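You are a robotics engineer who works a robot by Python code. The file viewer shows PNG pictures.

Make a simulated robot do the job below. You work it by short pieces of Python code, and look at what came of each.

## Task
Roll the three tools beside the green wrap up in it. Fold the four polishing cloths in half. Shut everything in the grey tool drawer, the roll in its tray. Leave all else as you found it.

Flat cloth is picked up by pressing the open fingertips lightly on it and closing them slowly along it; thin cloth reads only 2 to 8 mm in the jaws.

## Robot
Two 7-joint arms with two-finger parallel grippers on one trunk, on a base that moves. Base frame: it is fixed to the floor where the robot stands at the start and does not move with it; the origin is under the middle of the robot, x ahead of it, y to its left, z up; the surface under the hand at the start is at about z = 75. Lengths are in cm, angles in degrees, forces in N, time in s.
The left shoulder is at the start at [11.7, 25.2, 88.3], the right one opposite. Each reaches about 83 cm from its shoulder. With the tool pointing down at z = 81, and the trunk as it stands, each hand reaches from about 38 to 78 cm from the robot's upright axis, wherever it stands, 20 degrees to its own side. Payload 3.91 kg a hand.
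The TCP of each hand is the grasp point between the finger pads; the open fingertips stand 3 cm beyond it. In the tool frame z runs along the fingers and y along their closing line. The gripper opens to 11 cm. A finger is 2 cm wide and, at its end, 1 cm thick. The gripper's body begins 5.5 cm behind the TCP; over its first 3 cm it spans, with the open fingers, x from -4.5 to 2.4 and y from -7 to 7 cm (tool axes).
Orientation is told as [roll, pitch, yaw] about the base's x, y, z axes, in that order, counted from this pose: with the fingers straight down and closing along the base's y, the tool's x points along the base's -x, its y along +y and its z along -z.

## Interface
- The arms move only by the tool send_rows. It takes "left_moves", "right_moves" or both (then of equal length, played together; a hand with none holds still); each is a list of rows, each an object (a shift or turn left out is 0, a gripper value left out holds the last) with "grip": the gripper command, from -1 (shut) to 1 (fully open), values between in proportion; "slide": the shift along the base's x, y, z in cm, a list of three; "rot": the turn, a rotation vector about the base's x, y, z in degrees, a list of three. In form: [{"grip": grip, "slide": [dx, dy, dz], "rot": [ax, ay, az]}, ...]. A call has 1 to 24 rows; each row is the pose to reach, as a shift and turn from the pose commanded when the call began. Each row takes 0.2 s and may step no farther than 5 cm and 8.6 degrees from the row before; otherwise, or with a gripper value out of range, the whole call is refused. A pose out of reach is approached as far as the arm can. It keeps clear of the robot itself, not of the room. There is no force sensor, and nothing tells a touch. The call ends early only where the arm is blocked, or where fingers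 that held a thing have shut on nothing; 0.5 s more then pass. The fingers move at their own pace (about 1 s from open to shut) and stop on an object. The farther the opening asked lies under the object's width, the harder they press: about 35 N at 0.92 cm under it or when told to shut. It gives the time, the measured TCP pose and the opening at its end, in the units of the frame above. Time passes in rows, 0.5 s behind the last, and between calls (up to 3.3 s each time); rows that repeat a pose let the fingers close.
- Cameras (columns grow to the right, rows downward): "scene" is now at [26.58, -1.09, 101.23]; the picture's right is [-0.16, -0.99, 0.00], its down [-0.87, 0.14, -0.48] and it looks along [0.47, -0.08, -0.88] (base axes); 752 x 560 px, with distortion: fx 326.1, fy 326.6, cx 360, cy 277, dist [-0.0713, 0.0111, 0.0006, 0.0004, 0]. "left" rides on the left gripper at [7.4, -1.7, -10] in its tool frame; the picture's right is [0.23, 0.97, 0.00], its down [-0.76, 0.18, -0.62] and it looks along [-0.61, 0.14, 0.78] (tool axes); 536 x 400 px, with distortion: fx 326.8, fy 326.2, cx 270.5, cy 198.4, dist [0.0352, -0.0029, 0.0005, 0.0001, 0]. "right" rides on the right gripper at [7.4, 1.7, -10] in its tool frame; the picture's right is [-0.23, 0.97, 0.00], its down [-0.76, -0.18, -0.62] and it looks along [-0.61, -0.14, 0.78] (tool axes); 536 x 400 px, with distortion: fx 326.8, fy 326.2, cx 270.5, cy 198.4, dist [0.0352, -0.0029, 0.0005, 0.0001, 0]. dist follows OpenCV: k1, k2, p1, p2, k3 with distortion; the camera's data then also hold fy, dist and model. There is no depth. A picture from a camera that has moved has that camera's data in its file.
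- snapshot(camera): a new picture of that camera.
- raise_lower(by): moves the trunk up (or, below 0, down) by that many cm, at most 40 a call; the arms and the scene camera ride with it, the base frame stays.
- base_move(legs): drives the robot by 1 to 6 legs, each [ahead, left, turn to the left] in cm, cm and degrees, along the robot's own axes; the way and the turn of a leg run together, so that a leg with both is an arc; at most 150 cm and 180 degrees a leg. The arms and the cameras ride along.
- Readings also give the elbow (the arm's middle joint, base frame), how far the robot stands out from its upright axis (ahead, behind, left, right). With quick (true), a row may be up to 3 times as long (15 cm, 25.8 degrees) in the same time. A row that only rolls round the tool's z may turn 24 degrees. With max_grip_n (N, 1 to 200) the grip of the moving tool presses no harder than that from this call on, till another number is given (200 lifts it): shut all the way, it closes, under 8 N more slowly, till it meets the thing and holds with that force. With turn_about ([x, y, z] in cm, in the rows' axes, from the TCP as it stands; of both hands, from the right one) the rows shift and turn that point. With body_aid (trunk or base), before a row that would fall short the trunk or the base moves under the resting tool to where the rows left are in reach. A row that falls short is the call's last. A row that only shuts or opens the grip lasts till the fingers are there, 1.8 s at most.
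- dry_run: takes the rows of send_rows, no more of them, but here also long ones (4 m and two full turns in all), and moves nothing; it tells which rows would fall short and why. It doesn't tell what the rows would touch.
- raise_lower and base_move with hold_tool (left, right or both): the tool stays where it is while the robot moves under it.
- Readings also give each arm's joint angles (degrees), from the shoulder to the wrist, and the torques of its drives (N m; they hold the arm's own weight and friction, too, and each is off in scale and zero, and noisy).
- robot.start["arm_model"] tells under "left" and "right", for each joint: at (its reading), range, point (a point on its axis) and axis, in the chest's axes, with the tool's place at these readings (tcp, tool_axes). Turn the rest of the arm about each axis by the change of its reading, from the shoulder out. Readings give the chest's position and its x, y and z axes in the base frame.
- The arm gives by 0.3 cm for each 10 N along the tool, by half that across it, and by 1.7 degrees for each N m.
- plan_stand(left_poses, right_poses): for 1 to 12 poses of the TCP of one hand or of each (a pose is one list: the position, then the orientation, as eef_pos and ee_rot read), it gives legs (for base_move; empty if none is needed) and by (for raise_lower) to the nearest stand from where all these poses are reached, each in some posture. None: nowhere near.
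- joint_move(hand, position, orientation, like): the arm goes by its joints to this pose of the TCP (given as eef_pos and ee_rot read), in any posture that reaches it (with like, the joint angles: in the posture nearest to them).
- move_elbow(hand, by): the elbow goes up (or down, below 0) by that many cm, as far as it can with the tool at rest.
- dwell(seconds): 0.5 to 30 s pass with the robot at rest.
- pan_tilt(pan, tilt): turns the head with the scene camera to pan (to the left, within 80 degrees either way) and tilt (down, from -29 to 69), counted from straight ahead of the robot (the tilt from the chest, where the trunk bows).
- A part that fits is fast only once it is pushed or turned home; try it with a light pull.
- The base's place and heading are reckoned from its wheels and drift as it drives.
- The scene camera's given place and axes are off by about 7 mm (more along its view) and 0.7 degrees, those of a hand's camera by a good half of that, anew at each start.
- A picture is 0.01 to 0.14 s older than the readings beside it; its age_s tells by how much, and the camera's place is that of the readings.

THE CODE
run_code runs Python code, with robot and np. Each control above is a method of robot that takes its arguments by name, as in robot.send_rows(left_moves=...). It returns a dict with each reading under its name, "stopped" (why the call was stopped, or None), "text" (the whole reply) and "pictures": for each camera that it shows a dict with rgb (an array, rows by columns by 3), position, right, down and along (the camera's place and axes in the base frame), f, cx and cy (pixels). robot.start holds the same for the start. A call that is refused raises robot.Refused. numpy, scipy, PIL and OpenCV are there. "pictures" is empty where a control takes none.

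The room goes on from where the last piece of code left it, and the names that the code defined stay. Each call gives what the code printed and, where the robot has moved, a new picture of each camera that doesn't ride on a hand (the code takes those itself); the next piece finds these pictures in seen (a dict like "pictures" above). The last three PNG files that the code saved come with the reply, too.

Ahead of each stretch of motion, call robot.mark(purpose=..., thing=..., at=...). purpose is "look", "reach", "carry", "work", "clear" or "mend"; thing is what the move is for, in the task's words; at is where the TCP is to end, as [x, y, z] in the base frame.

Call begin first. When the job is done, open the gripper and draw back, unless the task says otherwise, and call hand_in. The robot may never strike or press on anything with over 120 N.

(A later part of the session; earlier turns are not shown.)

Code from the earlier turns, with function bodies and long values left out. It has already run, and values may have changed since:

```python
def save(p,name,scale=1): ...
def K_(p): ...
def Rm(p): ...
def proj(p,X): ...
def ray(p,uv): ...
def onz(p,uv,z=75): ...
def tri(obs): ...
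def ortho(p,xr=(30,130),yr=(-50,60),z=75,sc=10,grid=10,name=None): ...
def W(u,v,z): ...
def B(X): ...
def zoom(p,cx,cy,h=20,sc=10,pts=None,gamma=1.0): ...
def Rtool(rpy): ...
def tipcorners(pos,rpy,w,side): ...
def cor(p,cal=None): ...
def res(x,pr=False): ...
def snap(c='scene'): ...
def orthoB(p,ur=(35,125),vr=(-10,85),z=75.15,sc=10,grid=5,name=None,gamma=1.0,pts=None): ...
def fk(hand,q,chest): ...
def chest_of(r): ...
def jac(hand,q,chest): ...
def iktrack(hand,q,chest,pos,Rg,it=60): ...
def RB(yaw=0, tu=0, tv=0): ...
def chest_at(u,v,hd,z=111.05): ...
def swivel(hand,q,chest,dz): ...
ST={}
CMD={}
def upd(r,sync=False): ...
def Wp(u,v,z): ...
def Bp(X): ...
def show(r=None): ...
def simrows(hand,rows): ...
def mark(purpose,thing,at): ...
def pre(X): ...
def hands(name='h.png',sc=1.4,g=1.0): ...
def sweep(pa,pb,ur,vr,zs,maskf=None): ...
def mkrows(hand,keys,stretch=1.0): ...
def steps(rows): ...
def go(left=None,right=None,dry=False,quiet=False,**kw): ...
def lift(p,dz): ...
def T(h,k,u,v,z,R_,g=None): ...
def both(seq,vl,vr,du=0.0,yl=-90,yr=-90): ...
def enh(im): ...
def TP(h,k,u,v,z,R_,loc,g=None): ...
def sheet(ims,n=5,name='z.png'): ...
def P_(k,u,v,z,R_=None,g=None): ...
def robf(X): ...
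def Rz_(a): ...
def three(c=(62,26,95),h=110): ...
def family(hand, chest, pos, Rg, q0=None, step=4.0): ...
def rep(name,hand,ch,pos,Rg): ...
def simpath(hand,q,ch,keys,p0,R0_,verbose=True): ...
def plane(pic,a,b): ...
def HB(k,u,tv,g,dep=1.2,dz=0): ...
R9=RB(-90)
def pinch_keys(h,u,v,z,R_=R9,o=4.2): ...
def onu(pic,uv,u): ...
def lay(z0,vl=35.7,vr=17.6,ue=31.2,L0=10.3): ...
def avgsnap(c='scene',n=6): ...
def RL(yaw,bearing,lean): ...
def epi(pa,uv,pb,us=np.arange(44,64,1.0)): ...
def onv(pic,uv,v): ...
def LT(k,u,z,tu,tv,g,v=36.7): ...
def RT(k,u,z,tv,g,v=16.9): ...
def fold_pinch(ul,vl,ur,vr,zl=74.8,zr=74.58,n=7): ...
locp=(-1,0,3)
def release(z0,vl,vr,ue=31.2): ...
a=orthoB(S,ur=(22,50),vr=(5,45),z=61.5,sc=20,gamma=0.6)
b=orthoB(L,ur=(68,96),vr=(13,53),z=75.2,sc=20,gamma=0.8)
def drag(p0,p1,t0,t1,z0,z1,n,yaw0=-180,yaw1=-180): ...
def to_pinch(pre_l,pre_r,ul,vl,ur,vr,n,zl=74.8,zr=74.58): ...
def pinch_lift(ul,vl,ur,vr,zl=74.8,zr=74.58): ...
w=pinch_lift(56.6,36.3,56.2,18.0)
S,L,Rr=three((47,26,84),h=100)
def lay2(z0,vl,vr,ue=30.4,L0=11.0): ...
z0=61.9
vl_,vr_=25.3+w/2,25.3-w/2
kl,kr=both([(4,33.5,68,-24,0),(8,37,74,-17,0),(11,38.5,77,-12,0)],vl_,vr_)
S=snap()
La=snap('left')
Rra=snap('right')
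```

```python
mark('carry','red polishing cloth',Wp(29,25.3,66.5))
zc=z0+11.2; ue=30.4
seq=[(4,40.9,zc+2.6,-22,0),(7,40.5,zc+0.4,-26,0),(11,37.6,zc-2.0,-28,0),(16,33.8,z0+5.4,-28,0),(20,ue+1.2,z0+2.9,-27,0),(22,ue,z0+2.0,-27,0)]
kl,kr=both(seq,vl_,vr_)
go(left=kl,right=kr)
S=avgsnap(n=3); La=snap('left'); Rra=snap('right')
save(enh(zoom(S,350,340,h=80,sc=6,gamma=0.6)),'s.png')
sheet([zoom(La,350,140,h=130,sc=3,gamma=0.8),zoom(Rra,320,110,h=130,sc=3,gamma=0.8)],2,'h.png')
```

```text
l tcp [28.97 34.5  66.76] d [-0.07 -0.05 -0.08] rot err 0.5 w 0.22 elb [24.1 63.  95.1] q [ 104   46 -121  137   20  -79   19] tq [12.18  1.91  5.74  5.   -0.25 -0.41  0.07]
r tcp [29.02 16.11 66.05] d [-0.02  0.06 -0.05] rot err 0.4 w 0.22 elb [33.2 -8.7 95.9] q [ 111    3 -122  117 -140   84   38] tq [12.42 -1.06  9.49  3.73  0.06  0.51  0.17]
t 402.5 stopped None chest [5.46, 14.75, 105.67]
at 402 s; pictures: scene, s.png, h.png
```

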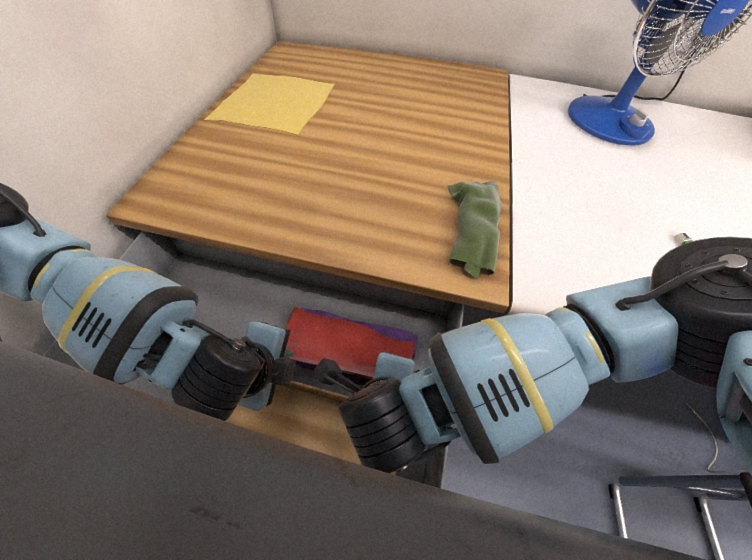

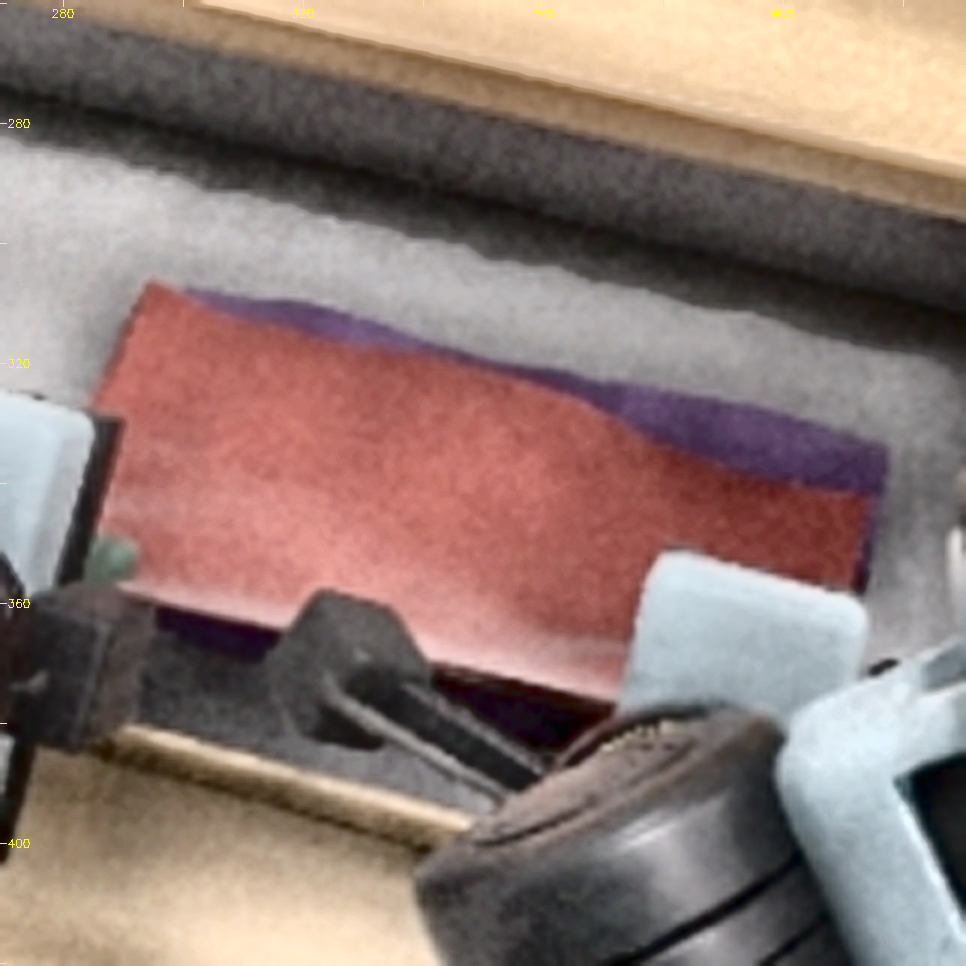

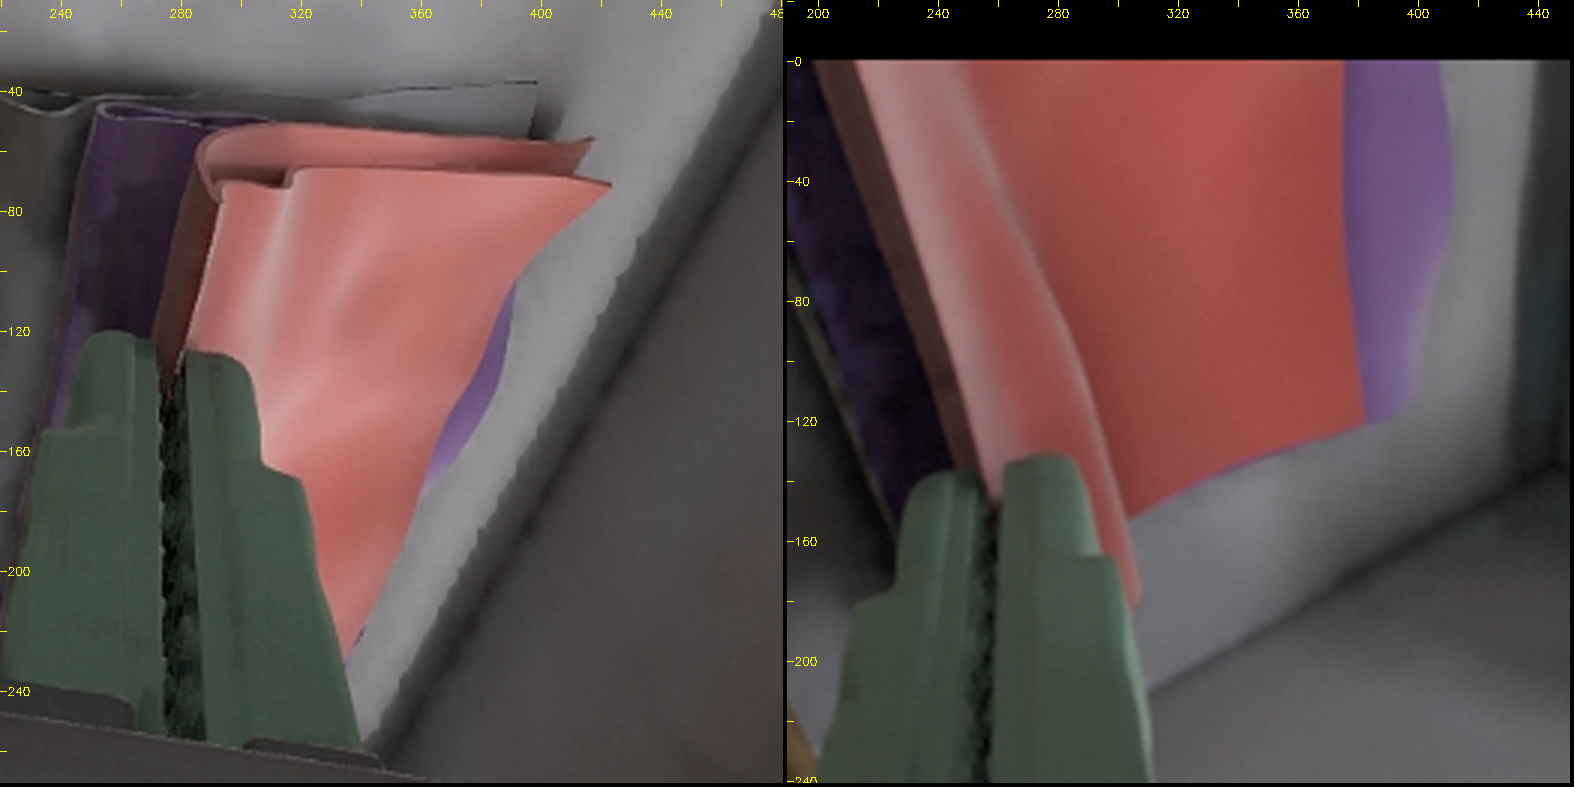

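```python
mark('reach','yellow polishing cloth',Wp(77,56,80))
def release2(z0,vl,vr,ue):
    seq=[(3,ue-0.5,z0+2.3,-26,2.8),(6,ue-1.4,z0+4.2,-21,3.0),(9,ue+0.6,z0+8.5,-15,3.6)]
    return both(seq,vl,vr)
yw=12
Ry=RL(-180+yw,yw,55)
kl,kr=release2(z0,vl_,vr_,30.4)
kl+=[T('left',13,39,34.5,78,RB(-95,0,-10),4.2),T('left',19,57,40,84,RB(-125,0,-28),7),TP('left',27,77.6,55.3,78,Ry,locp,11)]
kr+=[T('right',13,36,14,78,RB(-90,0,-11),4.2),T('right',19,46,9,83,RB(-90,0,-3),4.2),T('right',27,46,9,83,RB(-90,0,-3),4.2)]
for h,k in(('left',kl),('right',kr)): e,ev=simrows(h,mkrows(h,k)); assert e<0.5 and ev<66.5
simrows('left',mkrows('left',kl+[TP('left',32,79.3,55.5,74.6,Ry,locp,11)]))
go(left=kl+[TP('left',32,79.3,55.5,74.6,Ry,locp,11)],dry=True)
```

```text
left sim: rows 27 step 3.8 cm 7.9 deg err 0.0 max elbow v 64.1 min z 95 limit margin 4 end q [ 119.   28. -115.   42.   60.  -25. -121.]
right sim: rows 27 step 2.8 cm 2.2 deg err 0.0 max elbow v -8.9 min z 96 limit margin 24 end q [129.  22. -98.  95. -88.  83. -17.]
left sim: rows 32 step 4.1 cm 8.9 deg err 0.1 max elbow v 64.1 min z 95 limit margin 4 end q [ 110.   15. -103.   11.   86.  -20. -159.]
left sim: rows 36 step 3.7 cm 8.1 deg err 0.1 max elbow v 64.1 min z 95 limit margin 4 end q [ 110.   15. -103.   11.   86.  -20. -159.]
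dry: every row is in reach
at 402 s; pictures: scene
```

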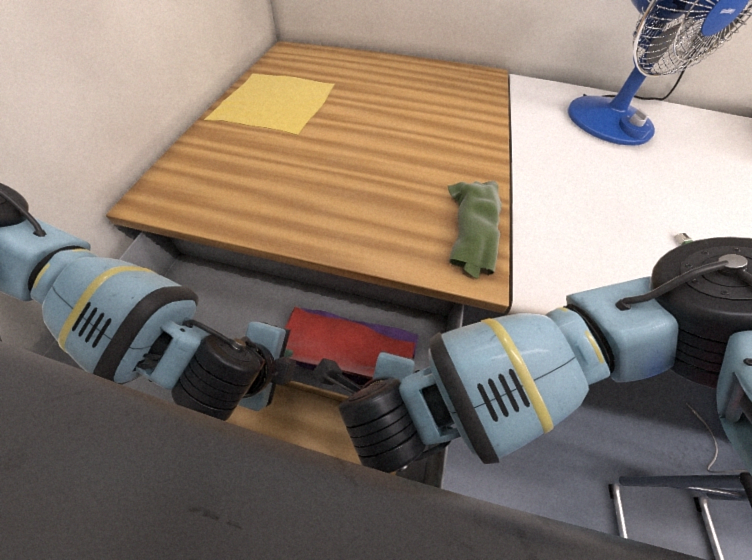

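```python
Ry=RL(-180,0,56)
kl,kr=release2(z0,vl_,vr_,30.4)
kl+=[T('left',13,39,34.5,78,RB(-95,0,-10),4.2),T('left',20,57,40,84,RB(-132,0,-29),7),TP('left',29,77.0,56,78,Ry,locp,11)]
kr+=[T('right',13,36,14,78,RB(-90,0,-11),4.2),T('right',20,46,9,83,RB(-90,0,-3),4.2),T('right',29,46,9,83,RB(-90,0,-3),4.2)]
for h,k in(('left',kl),('right',kr)): e,ev=simrows(h,mkrows(h,k)); assert e<0.5 and ev<66.5
e,ev=simrows('left',mkrows('left',kl+[TP('left',34,78.3,56.2,74.6,Ry,locp,11)])); assert e<0.5
go(left=kl,right=kr)
S=avgsnap(n=4); L=snap('left')
a=orthoB(S,ur=(22,50),vr=(5,45),z=62.3,sc=20,gamma=0.6); b=orthoB(L,ur=(68,96),vr=(38,78),z=75.2,sc=20,gamma=0.9); sheet([enh(a),b],2,'o.png')
```

```text
left sim: rows 29 step 3.4 cm 7.3 deg err 0.0 max elbow v 64.1 min z 95 limit margin 4 end q [ 119.   33. -114.   43.   83.  -15. -153.]
right sim: rows 29 step 2.6 cm 2.2 deg err 0.0 max elbow v -8.9 min z 96 limit margin 24 end q [129.  22. -98.  95. -88.  83. -17.]
left sim: rows 34 step 3.7 cm 8.1 deg err 1.6 max elbow v 64.1 min z 95 limit margin 1 end q [ 109.   27.  -95.   28.   90.  -17. -171.]
Traceback (most recent call last):
  File "code144", line 6, in <module>
    e,ev=simrows('left',mkrows('left',kl+[TP('left',34,78.3,56.2,74.6,Ry,locp,11)])); assert e<0.5
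                                                                                             ^^^^^
AssertionError
at 402 s; pictures: none, as the robot has not moved
```

```python
def ykeys(yw,tl,u,v,o):
    Ry=RL(-180+yw,yw,tl)
    kl,kr=release2(z0,vl_,vr_,30.4)
    kl+=[T('left',13,39,34.5,78,RB(-95,0,-10),4.2),T('left',20,57,40,84,RB(-128,0,-29),7),TP('left',28,u-1.5,v-0.3,78,Ry,locp,o)]
    return kl,[TP('left',33,u,v,74.6,Ry,locp,o)],Ry
for yw,tl,u,v,o in[(8,54,78.7,55.3,9.5),(8,52,78.7,55.3,9.5),(10,54,78.8,55.3,9.5),(10,56,78.8,55.3,9.5),(12,56,79,55.3,9.5),(12,58,79,55.3,9.5)]:
    a,b,_=ykeys(yw,tl,u,v,o); print(yw,tl,end=' '); simrows('left',mkrows('left',a+b))
```

```text
8 54 left sim: rows 33 step 4.1 cm 8.7 deg err 0.0 max elbow v 64.1 min z 95 limit margin 4 end q [ 112.   21. -107.   23.   85.  -19. -155.]
8 52 left sim: rows 33 step 4.1 cm 8.5 deg err 0.0 max elbow v 64.1 min z 95 limit margin 3 end q [ 110.   18. -100.   14.   92.  -23. -169.]
10 54 left sim: rows 33 step 4.1 cm 8.5 deg err 0.0 max elbow v 64.1 min z 95 limit margin 4 end q [ 112.   20. -108.   21.   82.  -20. -150.]
10 56 left sim: rows 33 step 4.0 cm 8.7 deg err 0.0 max elbow v 64.1 min z 95 limit margin 4 end q [ 113.   22. -113.   26.   74.  -18. -138.]
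12 56 left sim: rows 33 step 4.1 cm 8.5 deg err 0.0 max elbow v 64.1 min z 95 limit margin 4 end q [ 112.   20. -112.   23.   73.  -19. -136.]
12 58 left sim: rows 33 step 4.1 cm 8.7 deg err 0.0 max elbow v 64.1 min z 95 limit margin 4 end q [ 113.   21. -116.   27.   63.  -17. -123.]
at 402 s; pictures: none, as the robot has not moved
```

```python
kl,kpress,Ry=ykeys(10,56,78.8,55.3,9.5)
_,kr=release2(z0,vl_,vr_,30.4)
kr+=[T('right',13,36,14,78,RB(-90,0,-11),4.2),T('right',20,46,9,83,RB(-90,0,-3),4.2),T('right',28,46,9,83,RB(-90,0,-3),4.2)]
go(left=kl,right=kr)
S=avgsnap(n=4); L=snap('left')
a=orthoB(S,ur=(22,50),vr=(5,45),z=62.3,sc=20,gamma=0.6); b=orthoB(L,ur=(68,96),vr=(38,78),z=75.2,sc=20,gamma=0.9); sheet([enh(a),b],2,'o.png')
```

```text
l tcp [75.37 54.63 80.69] d [-0.04 -0.03 -0.09] rot err 0.2 w 9.46 elb [ 30.9  55.3 101.5] q [ 120   30 -115   45   56  -23 -118] tq [21.79  1.42  6.32 -0.52 -0.35  0.22  0.16]
r tcp [45.81  9.01 85.48] d [-0.03  0.01 -0.05] rot err 0.5 w 4.23 elb [ 32.8 -19.2 107.5] q [129  22 -98  95 -88  83 -17] tq [15.97 -1.37 11.81  0.09  0.2  -0.07  0.19]
t 409.1 stopped None chest [5.46, 14.76, 105.75]
at 409 s; pictures: scene, o.png
```

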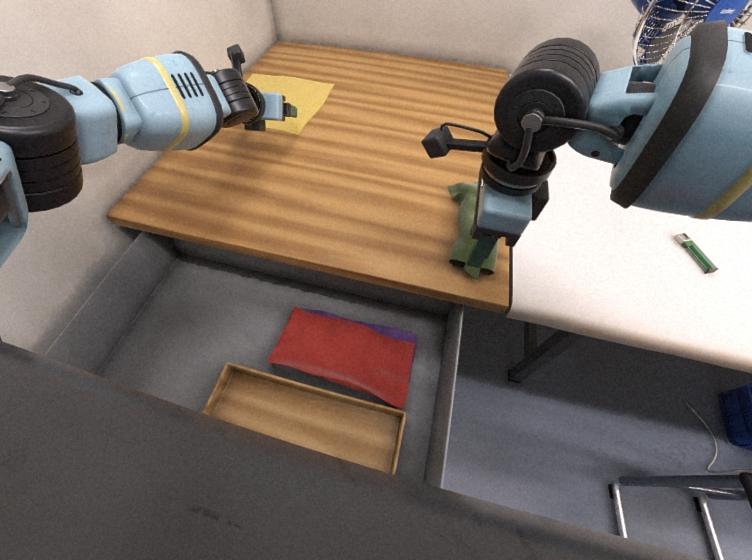

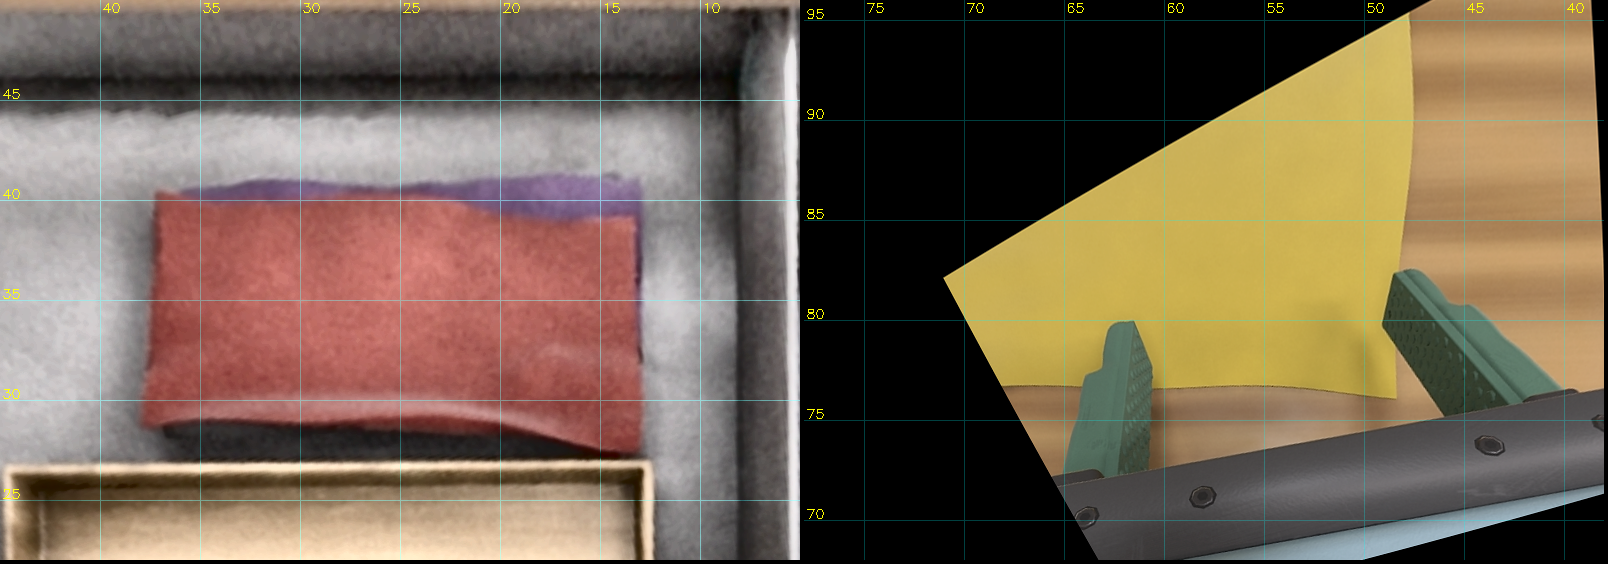

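```python
go(left=[TP('left',3,78.8,55.3,75.7,Ry,locp,9.5),TP('left',5,78.8,55.3,74.6,Ry,locp,9.5)])
dl=ST['left_eef_pos'][2]-CMD['left'][0][2]; print(dl)
L=snap('left'); save(zoom(L,268,200,h=265,sc=2,gamma=0.9)[130:930],'h.png')
```

```text
l tcp [76.86 54.96 77.7 ] d [-0.04 -0.    0.32] rot err 0.8 w 9.46 elb [32.  50.7 97.7] q [ 113   22 -112   26   74  -18 -139] tq [18.72  1.56  3.36 -0.61 -0.05 -0.01 -0.11]
r tcp [45.75  8.99 85.49] d [-0.09 -0.01 -0.04] rot err 0.5 w 4.23 elb [ 32.8 -19.2 107.5] q [129  22 -98  95 -88  83 -17] tq [15.82 -0.97 11.64  0.33  0.09 -0.07  0.16]
t 410.4 stopped None chest [5.35, 14.77, 105.74]
0.3233837170327263
at 410 s; pictures: scene, h.png
```

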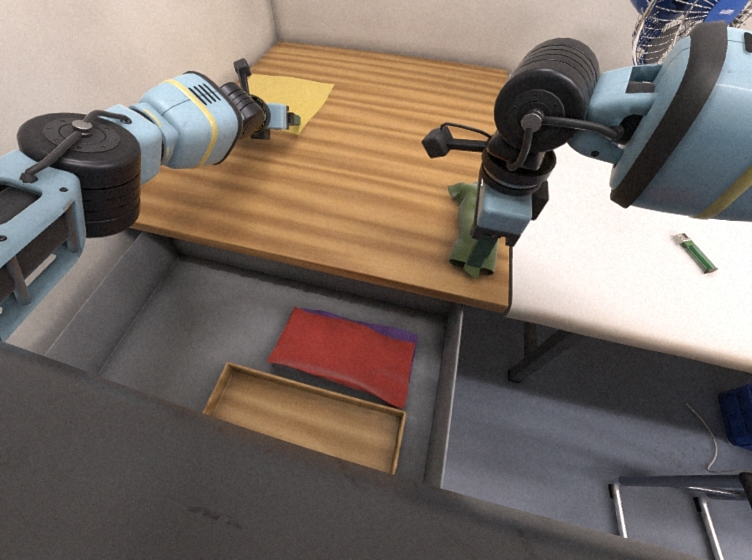

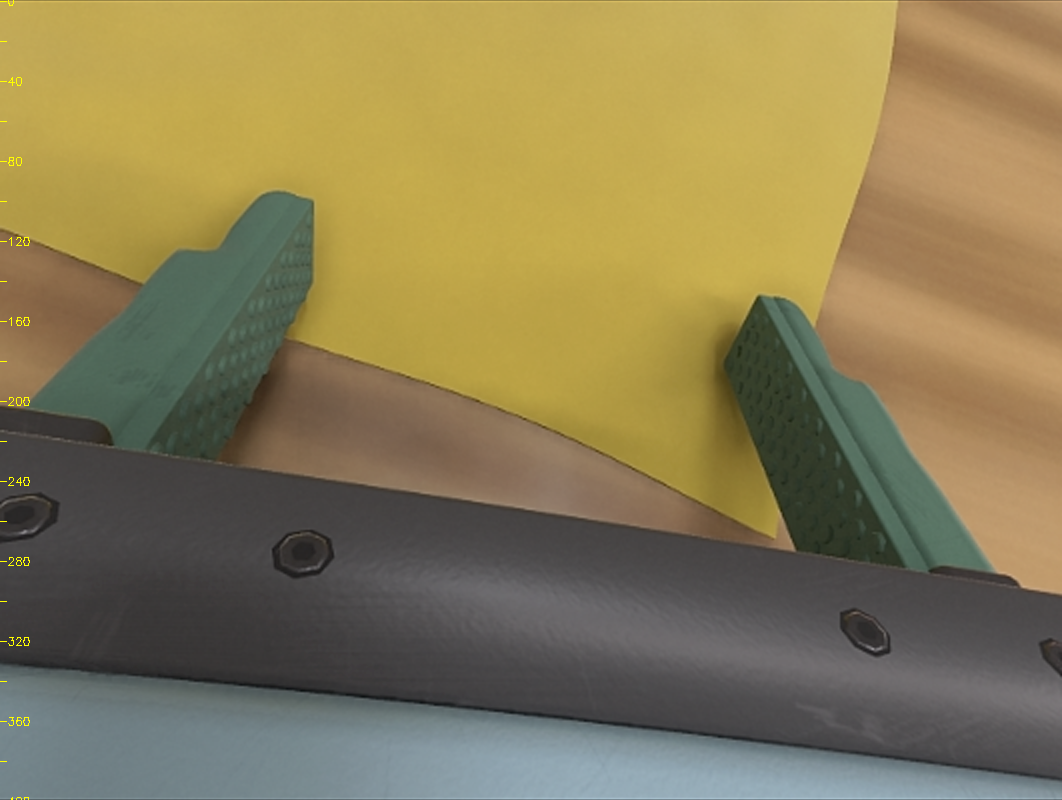

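```python
mark('carry','yellow polishing cloth',Wp(45.5,22.1,78.5))
kl=[(k,p_,R_,9.5) for k,p_,R_,g in drag((78.8,55.3),(46.1,22.3),56,22,74.6,74.7,23,-170,-170)]
kr=[T('right',8,46,9,83,RB(-90,0,-3),4.2),T('right',20,50,2,83,RB(-90),4.2),T('right',24,50,2,83,RB(-90),4.2)]
for h,k in(('left',kl),('right',kr)): e,ev=simrows(h,mkrows(h,k)); assert e<0.5 and ev<66.5
go(left=kl,right=kr)
S=snap(); L=snap('left')
save(zoom(L,268,200,h=265,sc=2,gamma=0.9)[130:930],'h.png')
orthoB(S,ur=(40,80),vr=(5,50),z=75.2,sc=18,gamma=0.9,name='o.png')
```

```text
left sim: rows 24 step 2.3 cm 1.7 deg err 0.0 max elbow v 57.1 min z 97 limit margin 22 end q [ 129.   19. -112.  105.   67.  -72.  -78.]
right sim: rows 24 step 1.0 cm 0.4 deg err 0.0 max elbow v -19.2 min z 107 limit margin 30 end q [128.  28. -98.  87. -85.  85. -31.]
l tcp [45.99 22.21 78.56] d [ 0.08 -0.05  0.43] rot err 0.5 w 9.46 elb [ 33.2  49.3 106.9] q [ 129   19 -112  105   67  -73  -78] tq [12.23 -0.46  5.42  3.17  1.    0.56  0.15]
r tcp [49.91  2.03 85.42] d [-0.09  0.03 -0.11] rot err 0.3 w 4.23 elb [ 31.5 -22.7 107.1] q [128  28 -98  88 -85  84 -31] tq [17.43 -1.38 12.12  0.91  0.26  0.03  0.25]
t 415.8 stopped None chest [5.39, 14.77, 105.84]
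at 416 s; pictures: scene, h.png, o.png
```

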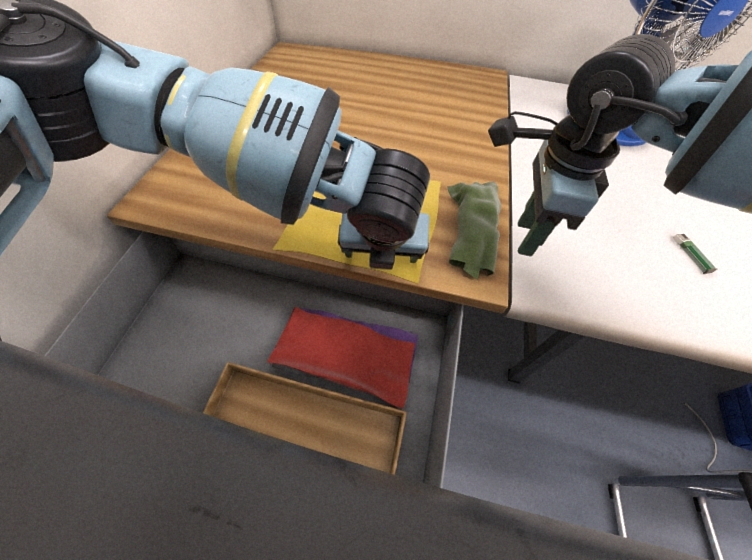

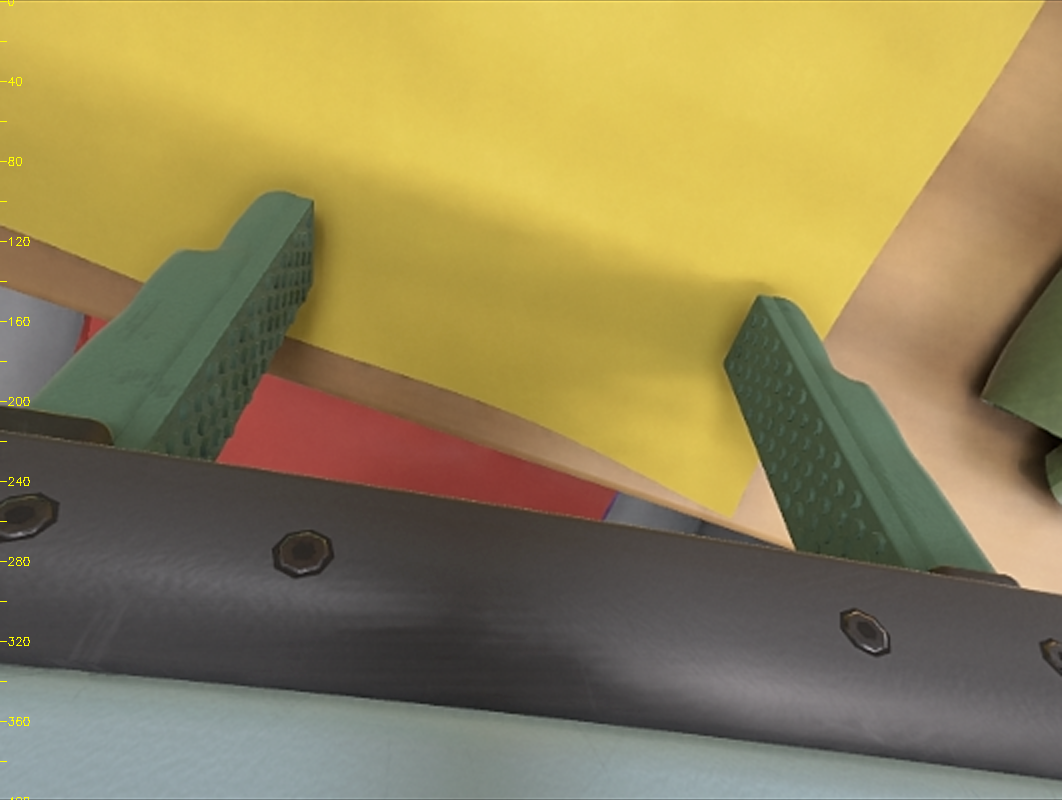

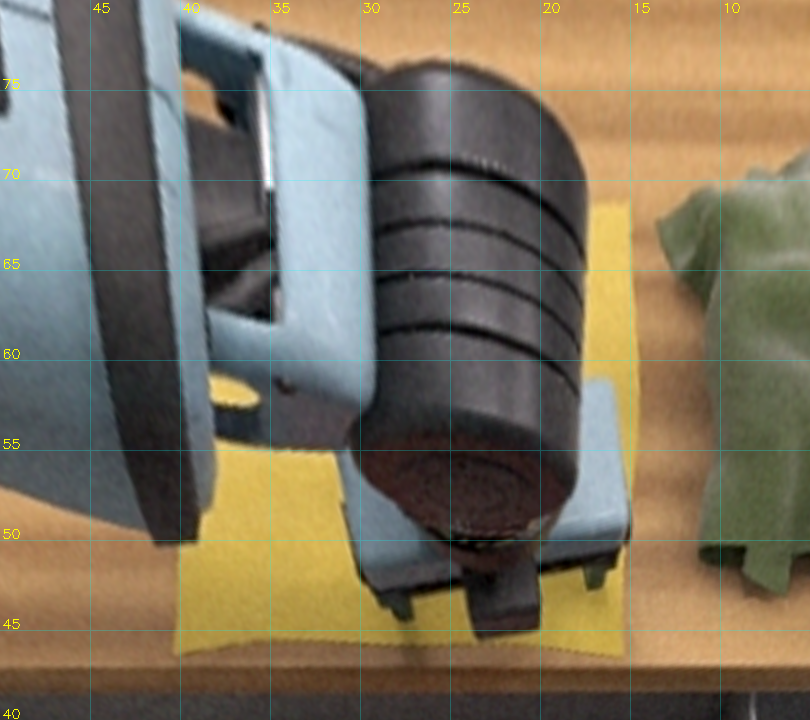

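```python
mark('reach','yellow polishing cloth',Wp(56.4,27.1,78))
pl=[TP('left',2,46.3,22.5,76.5,RL(-168,10,21),locp,9.2),T('left',8,51,30,80,RB(-128,0,-9),6.5)]
pr=[T('right',7,51.5,6,82.5,RB(-90),4.2)]
to_pinch(pl,pr,56.65,36.4,56.3,18.1,19)
S=snap(); orthoB(S,ur=(40,80),vr=(5,50),z=75.2,sc=18,gamma=0.9,name='o.png')
```

```text
left sim: rows 19 step 1.9 cm 8.8 deg err 0.0 max elbow v 55.5 min z 104 limit margin 35 end q [ 122.   27. -104.   68.   95.  -77.  -50.]
right sim: rows 19 step 2.2 cm 0.0 deg err 0.0 max elbow v -1.8 min z 101 limit margin 15 end q [ 118.   -8. -100.   38.  -86.   80.  -44.]
l tcp [56.63 36.41 78.47] d [-0.02  0.01  0.4 ] rot err 0.4 w 4.17 elb [ 31.8  53.6 103.7] q [ 123   27 -103   68   95  -77  -50] tq [16.08 -0.81  5.96  1.17  0.03  0.13  0.1 ]
r tcp [56.31 18.12 77.53] d [0.01 0.02 0.42] rot err 0.5 w 4.23 elb [ 33.3  -1.9 101.2] q [118  -8 -99  38 -87  81 -44] tq [13.59 -2.27  5.41  1.09  0.24 -0.08  0.18]
t 420.0 stopped None chest [5.32, 14.82, 105.77]
at 420 s; pictures: scene, o.png
```

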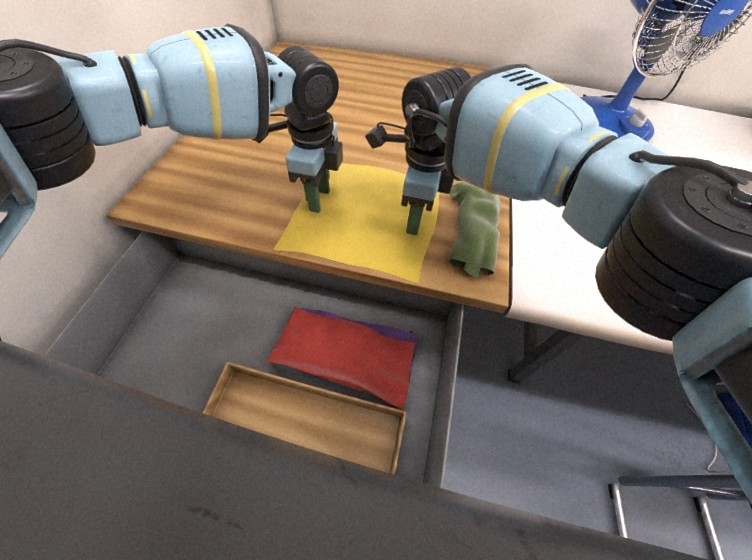

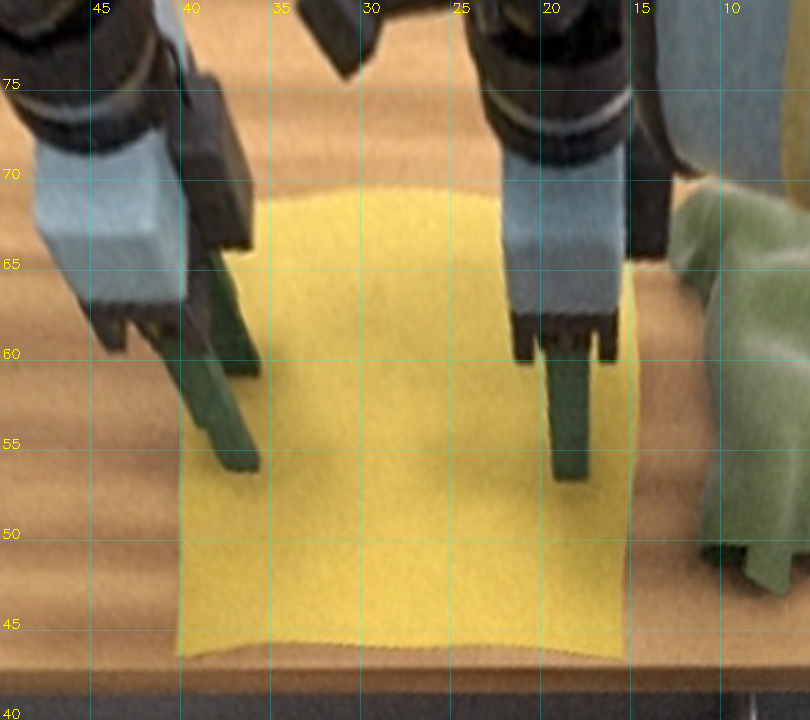

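```python
mark('work','yellow polishing cloth',Wp(39,25.3,85))
ul,vl,ur,vr=56.65,36.4,56.3,18.1
go(left=pinch_keys('left',ul,vl,74.8),right=pinch_keys('right',ur,vr,74.58),max_grip_n=25)
assert ST['left_width']>0.1 and ST['right_width']>0.1
w=18.4; vl_,vr_=25.3+w/2,25.3-w/2
kl=[T('left',3,ul-0.1,vl,77.5,R9,0),T('left',9,54,35.9,87.9,R9,0),T('left',15,43,35,89.8,RB(-90,0,-2),0),T('left',18,39.6,34.6,87.5,RB(-90,0,-5),0),T('left',22,39.2,vl_,81,RB(-90,0,-10),0)]
kr=[T('right',3,ur-0.1,vr,77.5,R9,0),T('right',9,53.8,17.5,87.9,R9,0),T('right',15,43,16.6,89.8,RB(-90,0,-2),0),T('right',18,39.6,16.2,87.5,RB(-90,0,-5),0),T('right',22,39.2,vr_,81,RB(-90,0,-10),0)]
for h,k in(('left',kl),('right',kr)): e,ev=simrows(h,mkrows(h,k)); assert e<0.5 and ev<66.5
go(left=kl,right=kr)
S=snap(); La=snap('left'); Rra=snap('right')
save(enh(zoom(S,350,290,h=90,sc=5,gamma=0.8)),'s.png')
sheet([zoom(La,300,110,h=130,sc=3,gamma=0.9),zoom(Rra,270,110,h=130,sc=3,gamma=0.9)],2,'h.png')
```

```text
l tcp [56.58 36.35 78.45] d [-0.07 -0.05  0.38] rot err 0.4 w 0.22 elb [ 31.7  53.7 103.7] q [ 123   27 -103   68   95  -77  -50] tq [16.99  0.32  5.61  0.74 -0.15 -0.07  0.1 ]
r tcp [56.22 18.15 77.51] d [-0.08  0.05  0.4 ] rot err 0.5 w 0.22 elb [ 33.4  -2.  101.2] q [118  -8 -99  39 -87  80 -43] tq [13.82 -1.45  5.03  0.06  0.04  0.07  0.16]
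t 434.1 stopped None chest [5.33, 14.81, 105.75]
left sim: rows 22 step 2.3 cm 1.5 deg err 0.0 max elbow v 63.2 min z 104 limit margin 20 end q [ 133.   47. -105.  124.   81.  -78.  -12.]
right sim: rows 22 step 2.3 cm 1.5 deg err 0.0 max elbow v -1.9 min z 101 limit margin 15 end q [ 129.   13. -101.  107.  -97.   80.    4.]
l tcp [38.65 34.46 84.14] d [-0.03 -0.04 -0.08] rot err 0.3 w 0.22 elb [ 25.5  63.2 108.2] q [ 133   47 -105  124   82  -78  -11] tq [15.75  0.09  8.17  0.99 -0.18 -0.24  0.14]
r tcp [38.68 16.13 83.36] d [ 0.    0.03 -0.12] rot err 0.2 w 0.22 elb [ 33.8 -14.2 107.7] q [ 130   13 -101  107  -97   80    5] tq [15.84 -0.02 11.14  0.69 -0.04  0.07  0.23]
t 439.2 stopped None chest [5.46, 14.77, 105.73]
at 440 s; pictures: scene, s.png, h.png
```

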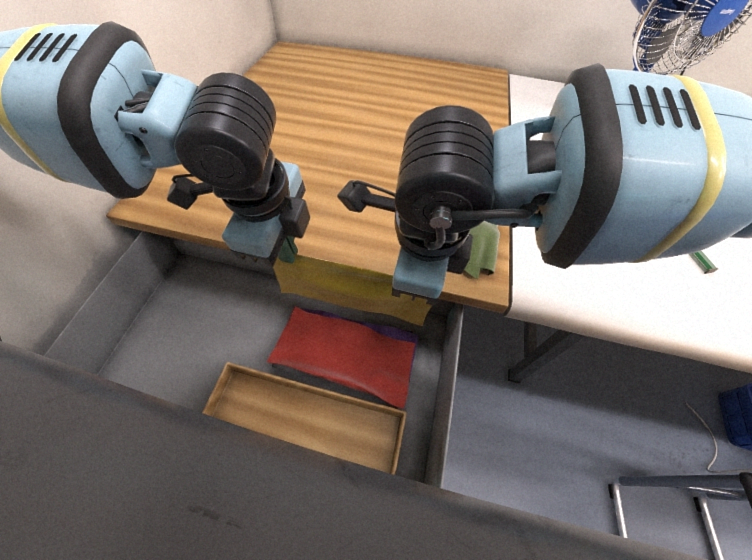

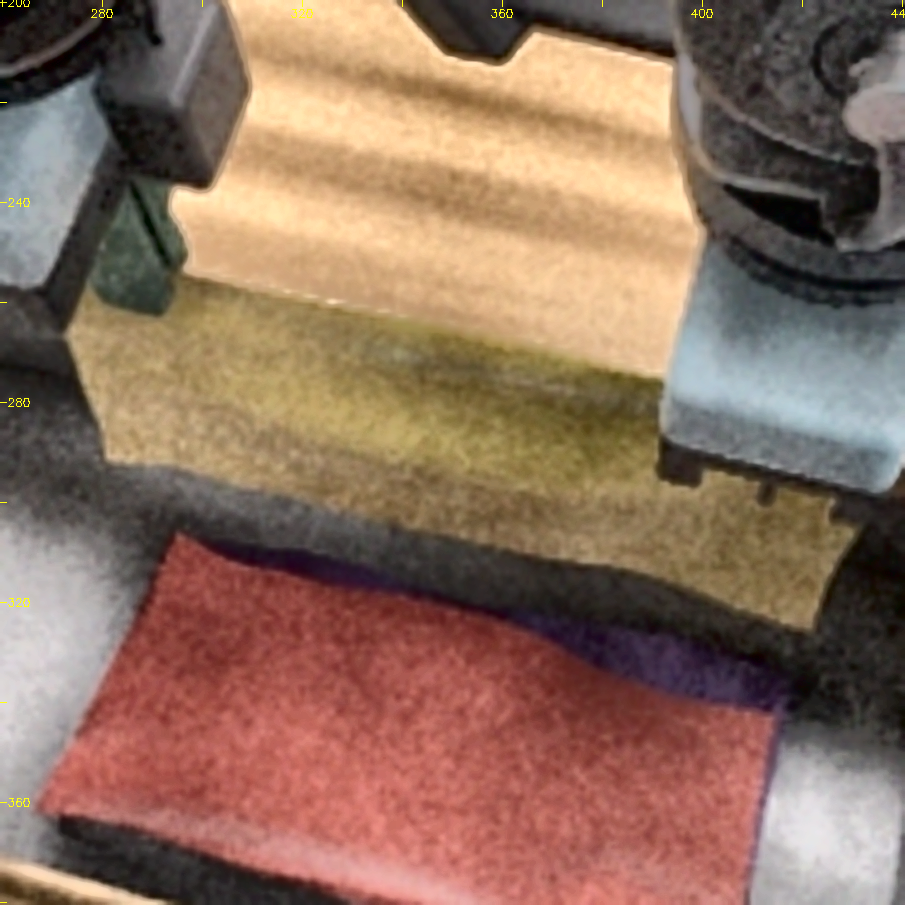

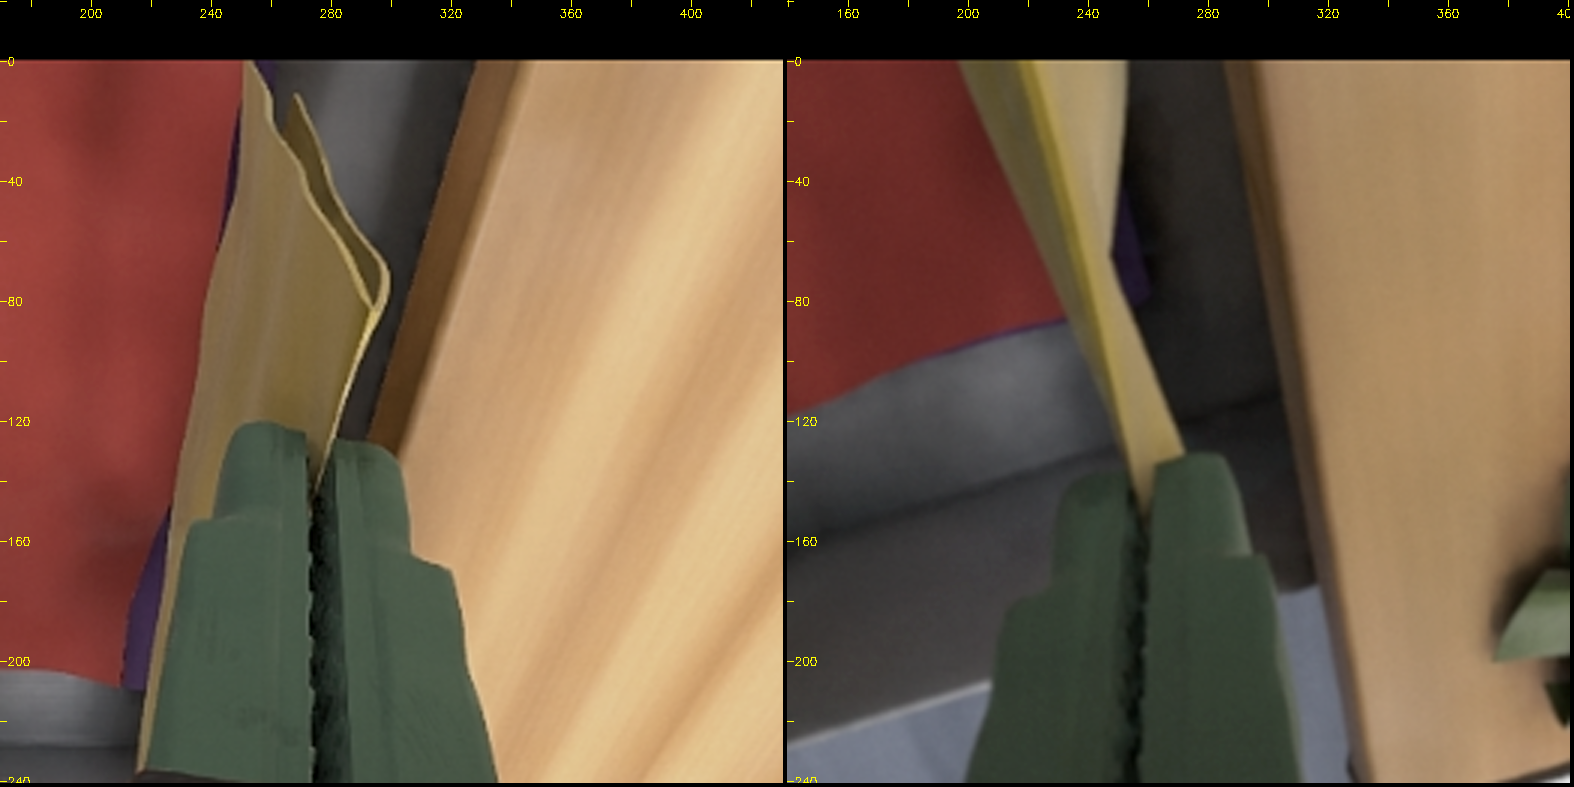

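```python
mark('carry','yellow polishing cloth',Wp(29.6,25.3,67.3))
z0=62.6; zc=73.5; ue=30.9
seq=[(5,40.9,zc+2.6,-21,0),(8,40.5,zc+0.4,-25,0),(12,37.7,zc-2.0,-28,0),(17,34.0,z0+5.3,-28,0),(21,ue+1.2,z0+2.9,-27,0),(23,ue,z0+2.0,-27,0)]
kl,kr=both(seq,vl_,vr_)
go(left=kl,right=kr)
S=avgsnap(n=3); La=snap('left'); Rra=snap('right')
save(enh(zoom(S,350,340,h=80,sc=6,gamma=0.8)),'s.png')
sheet([zoom(La,350,140,h=130,sc=3,gamma=0.9),zoom(Rra,320,110,h=130,sc=3,gamma=0.9)],2,'h.png')
```

```text
l tcp [29.52 34.43 67.41] d [-0.02 -0.07 -0.13] rot err 0.2 w 0.22 elb [24.8 62.7 96.1] q [ 107   45 -122  137   22  -79   20] tq [12.45  1.47  6.21  5.21 -0.34 -0.34  0.11]
r tcp [29.54 16.1  66.65] d [-0.    0.   -0.15] rot err 0.3 w 0.22 elb [33.5 -8.7 96.9] q [ 113    3 -122  117 -139   83   38] tq [12.35 -1.93  9.31  3.72 -0.18  0.41  0.21]
t 444.6 stopped None chest [5.47, 14.75, 105.68]
at 445 s; pictures: scene, s.png, h.png
```

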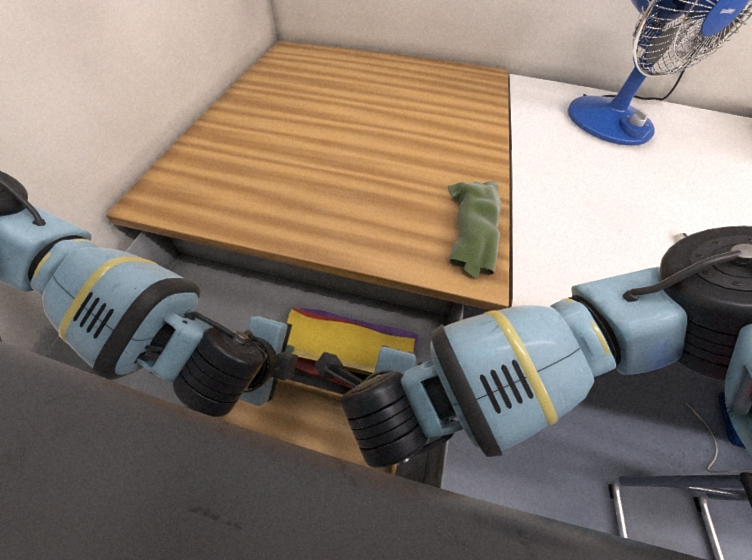

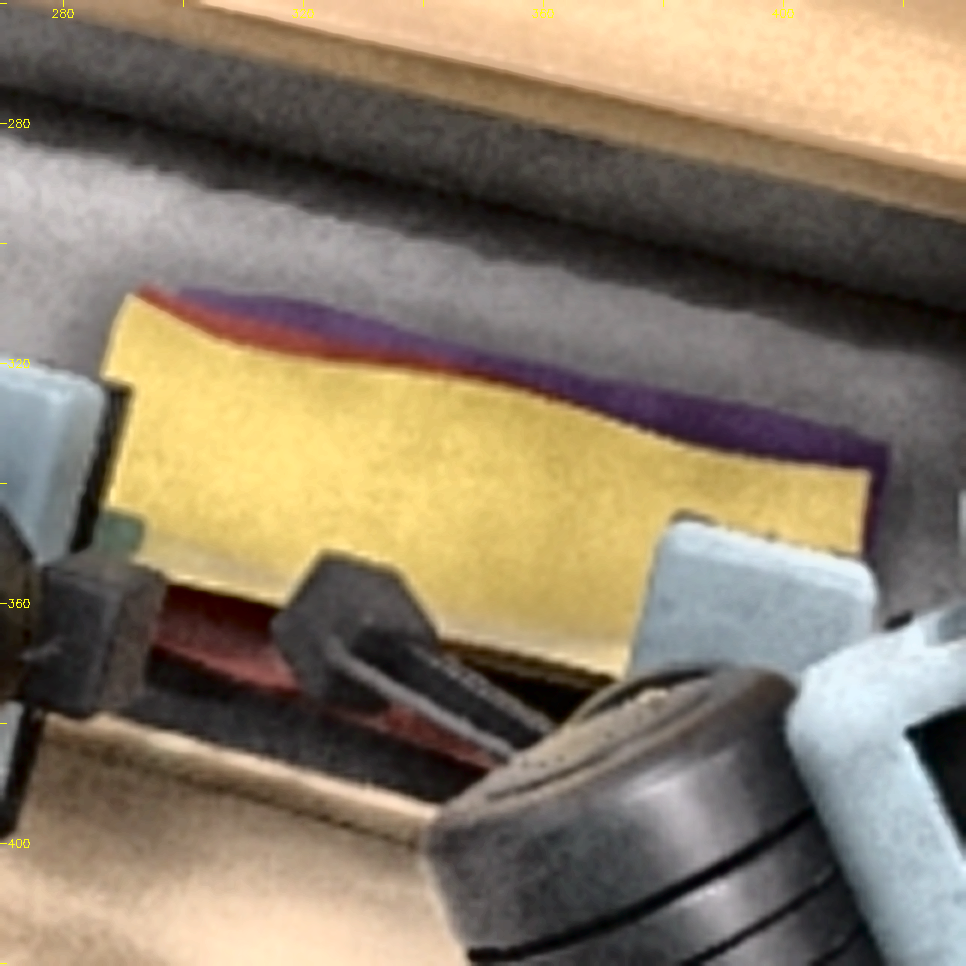

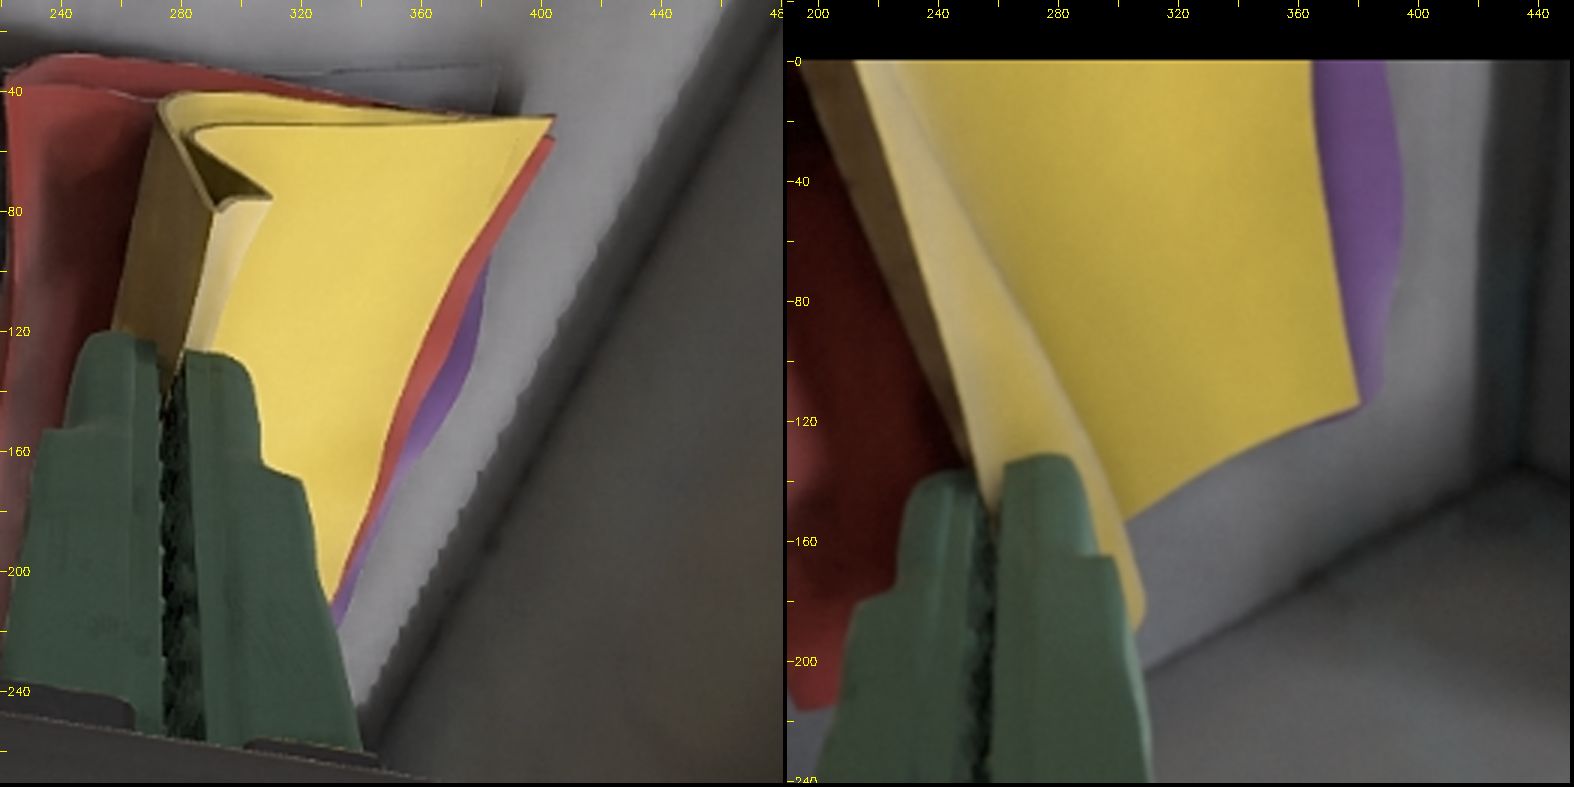

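```python
mark('reach','tool roll',Wp(58.3,7.3,86))
seq=[(2,ue-0.9,z0+2.0,-25,0),(5,ue-1.6,z0+2.4,-23,2.8),(8,ue-2.2,z0+4.2,-18,3.0),(11,ue+0.4,z0+8.5,-13,3.6)]
kl,kr=both(seq,vl_,vr_)
kl+=[T('left',15,38,35.5,78.5,RB(-90,0,-7),4.2),T('left',22,51,42,85,RB(-90),4.2),T('left',27,52,44,85.5,RB(-90),4.2)]
kr+=[T('right',15,37,14.5,79,RB(-80,0,-7),4.6),T('right',22,52,9,85,RB(-30),7.5),T('right',27,58,7.3,83.5,RB(0),9)]
for h,k in(('left',kl),('right',kr)): e,ev=simrows(h,mkrows(h,k)); assert e<0.5 and ev<66.5
go(left=kl,right=kr)
S=avgsnap(n=4); Rr=snap('right')
a=orthoB(S,ur=(22,50),vr=(5,45),z=63,sc=20,gamma=0.9); b=orthoB(lift(Rr,0.5),ur=(44,76),vr=(-8,22),z=77,sc=20,gamma=0.7); sheet([enh(a),b],2,'o.png')
save(zoom(Rr,268,200,h=265,sc=2,gamma=0.7)[130:930],'h.png')
```

```text
left sim: rows 27 step 2.9 cm 1.8 deg err 0.0 max elbow v 64.0 min z 96 limit margin 4 end q [ 135.   43. -103.   85.   99.  -86.  -50.]
right sim: rows 27 step 2.8 cm 8.4 deg err 0.0 max elbow v -8.9 min z 97 limit margin 24 end q [ 127.   10.  -97.   56.  -84.   87. -135.]
l tcp [51.99 44.01 88.65] d [-0.01  0.01 -0.12] rot err 0.4 w 4.06 elb [ 26.7  61.6 109.1] q [ 134   43 -102   85   99  -86  -49] tq [18.69 -0.81  8.83  0.35 -0.03 -0.04  0.12]
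r tcp [58.04  7.31 85.87] d [ 0.04  0.01 -0.16] rot err 0.4 w 8.88 elb [ 34.3 -12.4 106. ] q [ 126   10  -96   56  -85   87 -135] tq [19.27 -1.04  9.71  1.07  0.28  0.01  0.24]
t 451.5 stopped None chest [5.46, 14.76, 105.69]
at 451 s; pictures: scene, o.png, h.png
```

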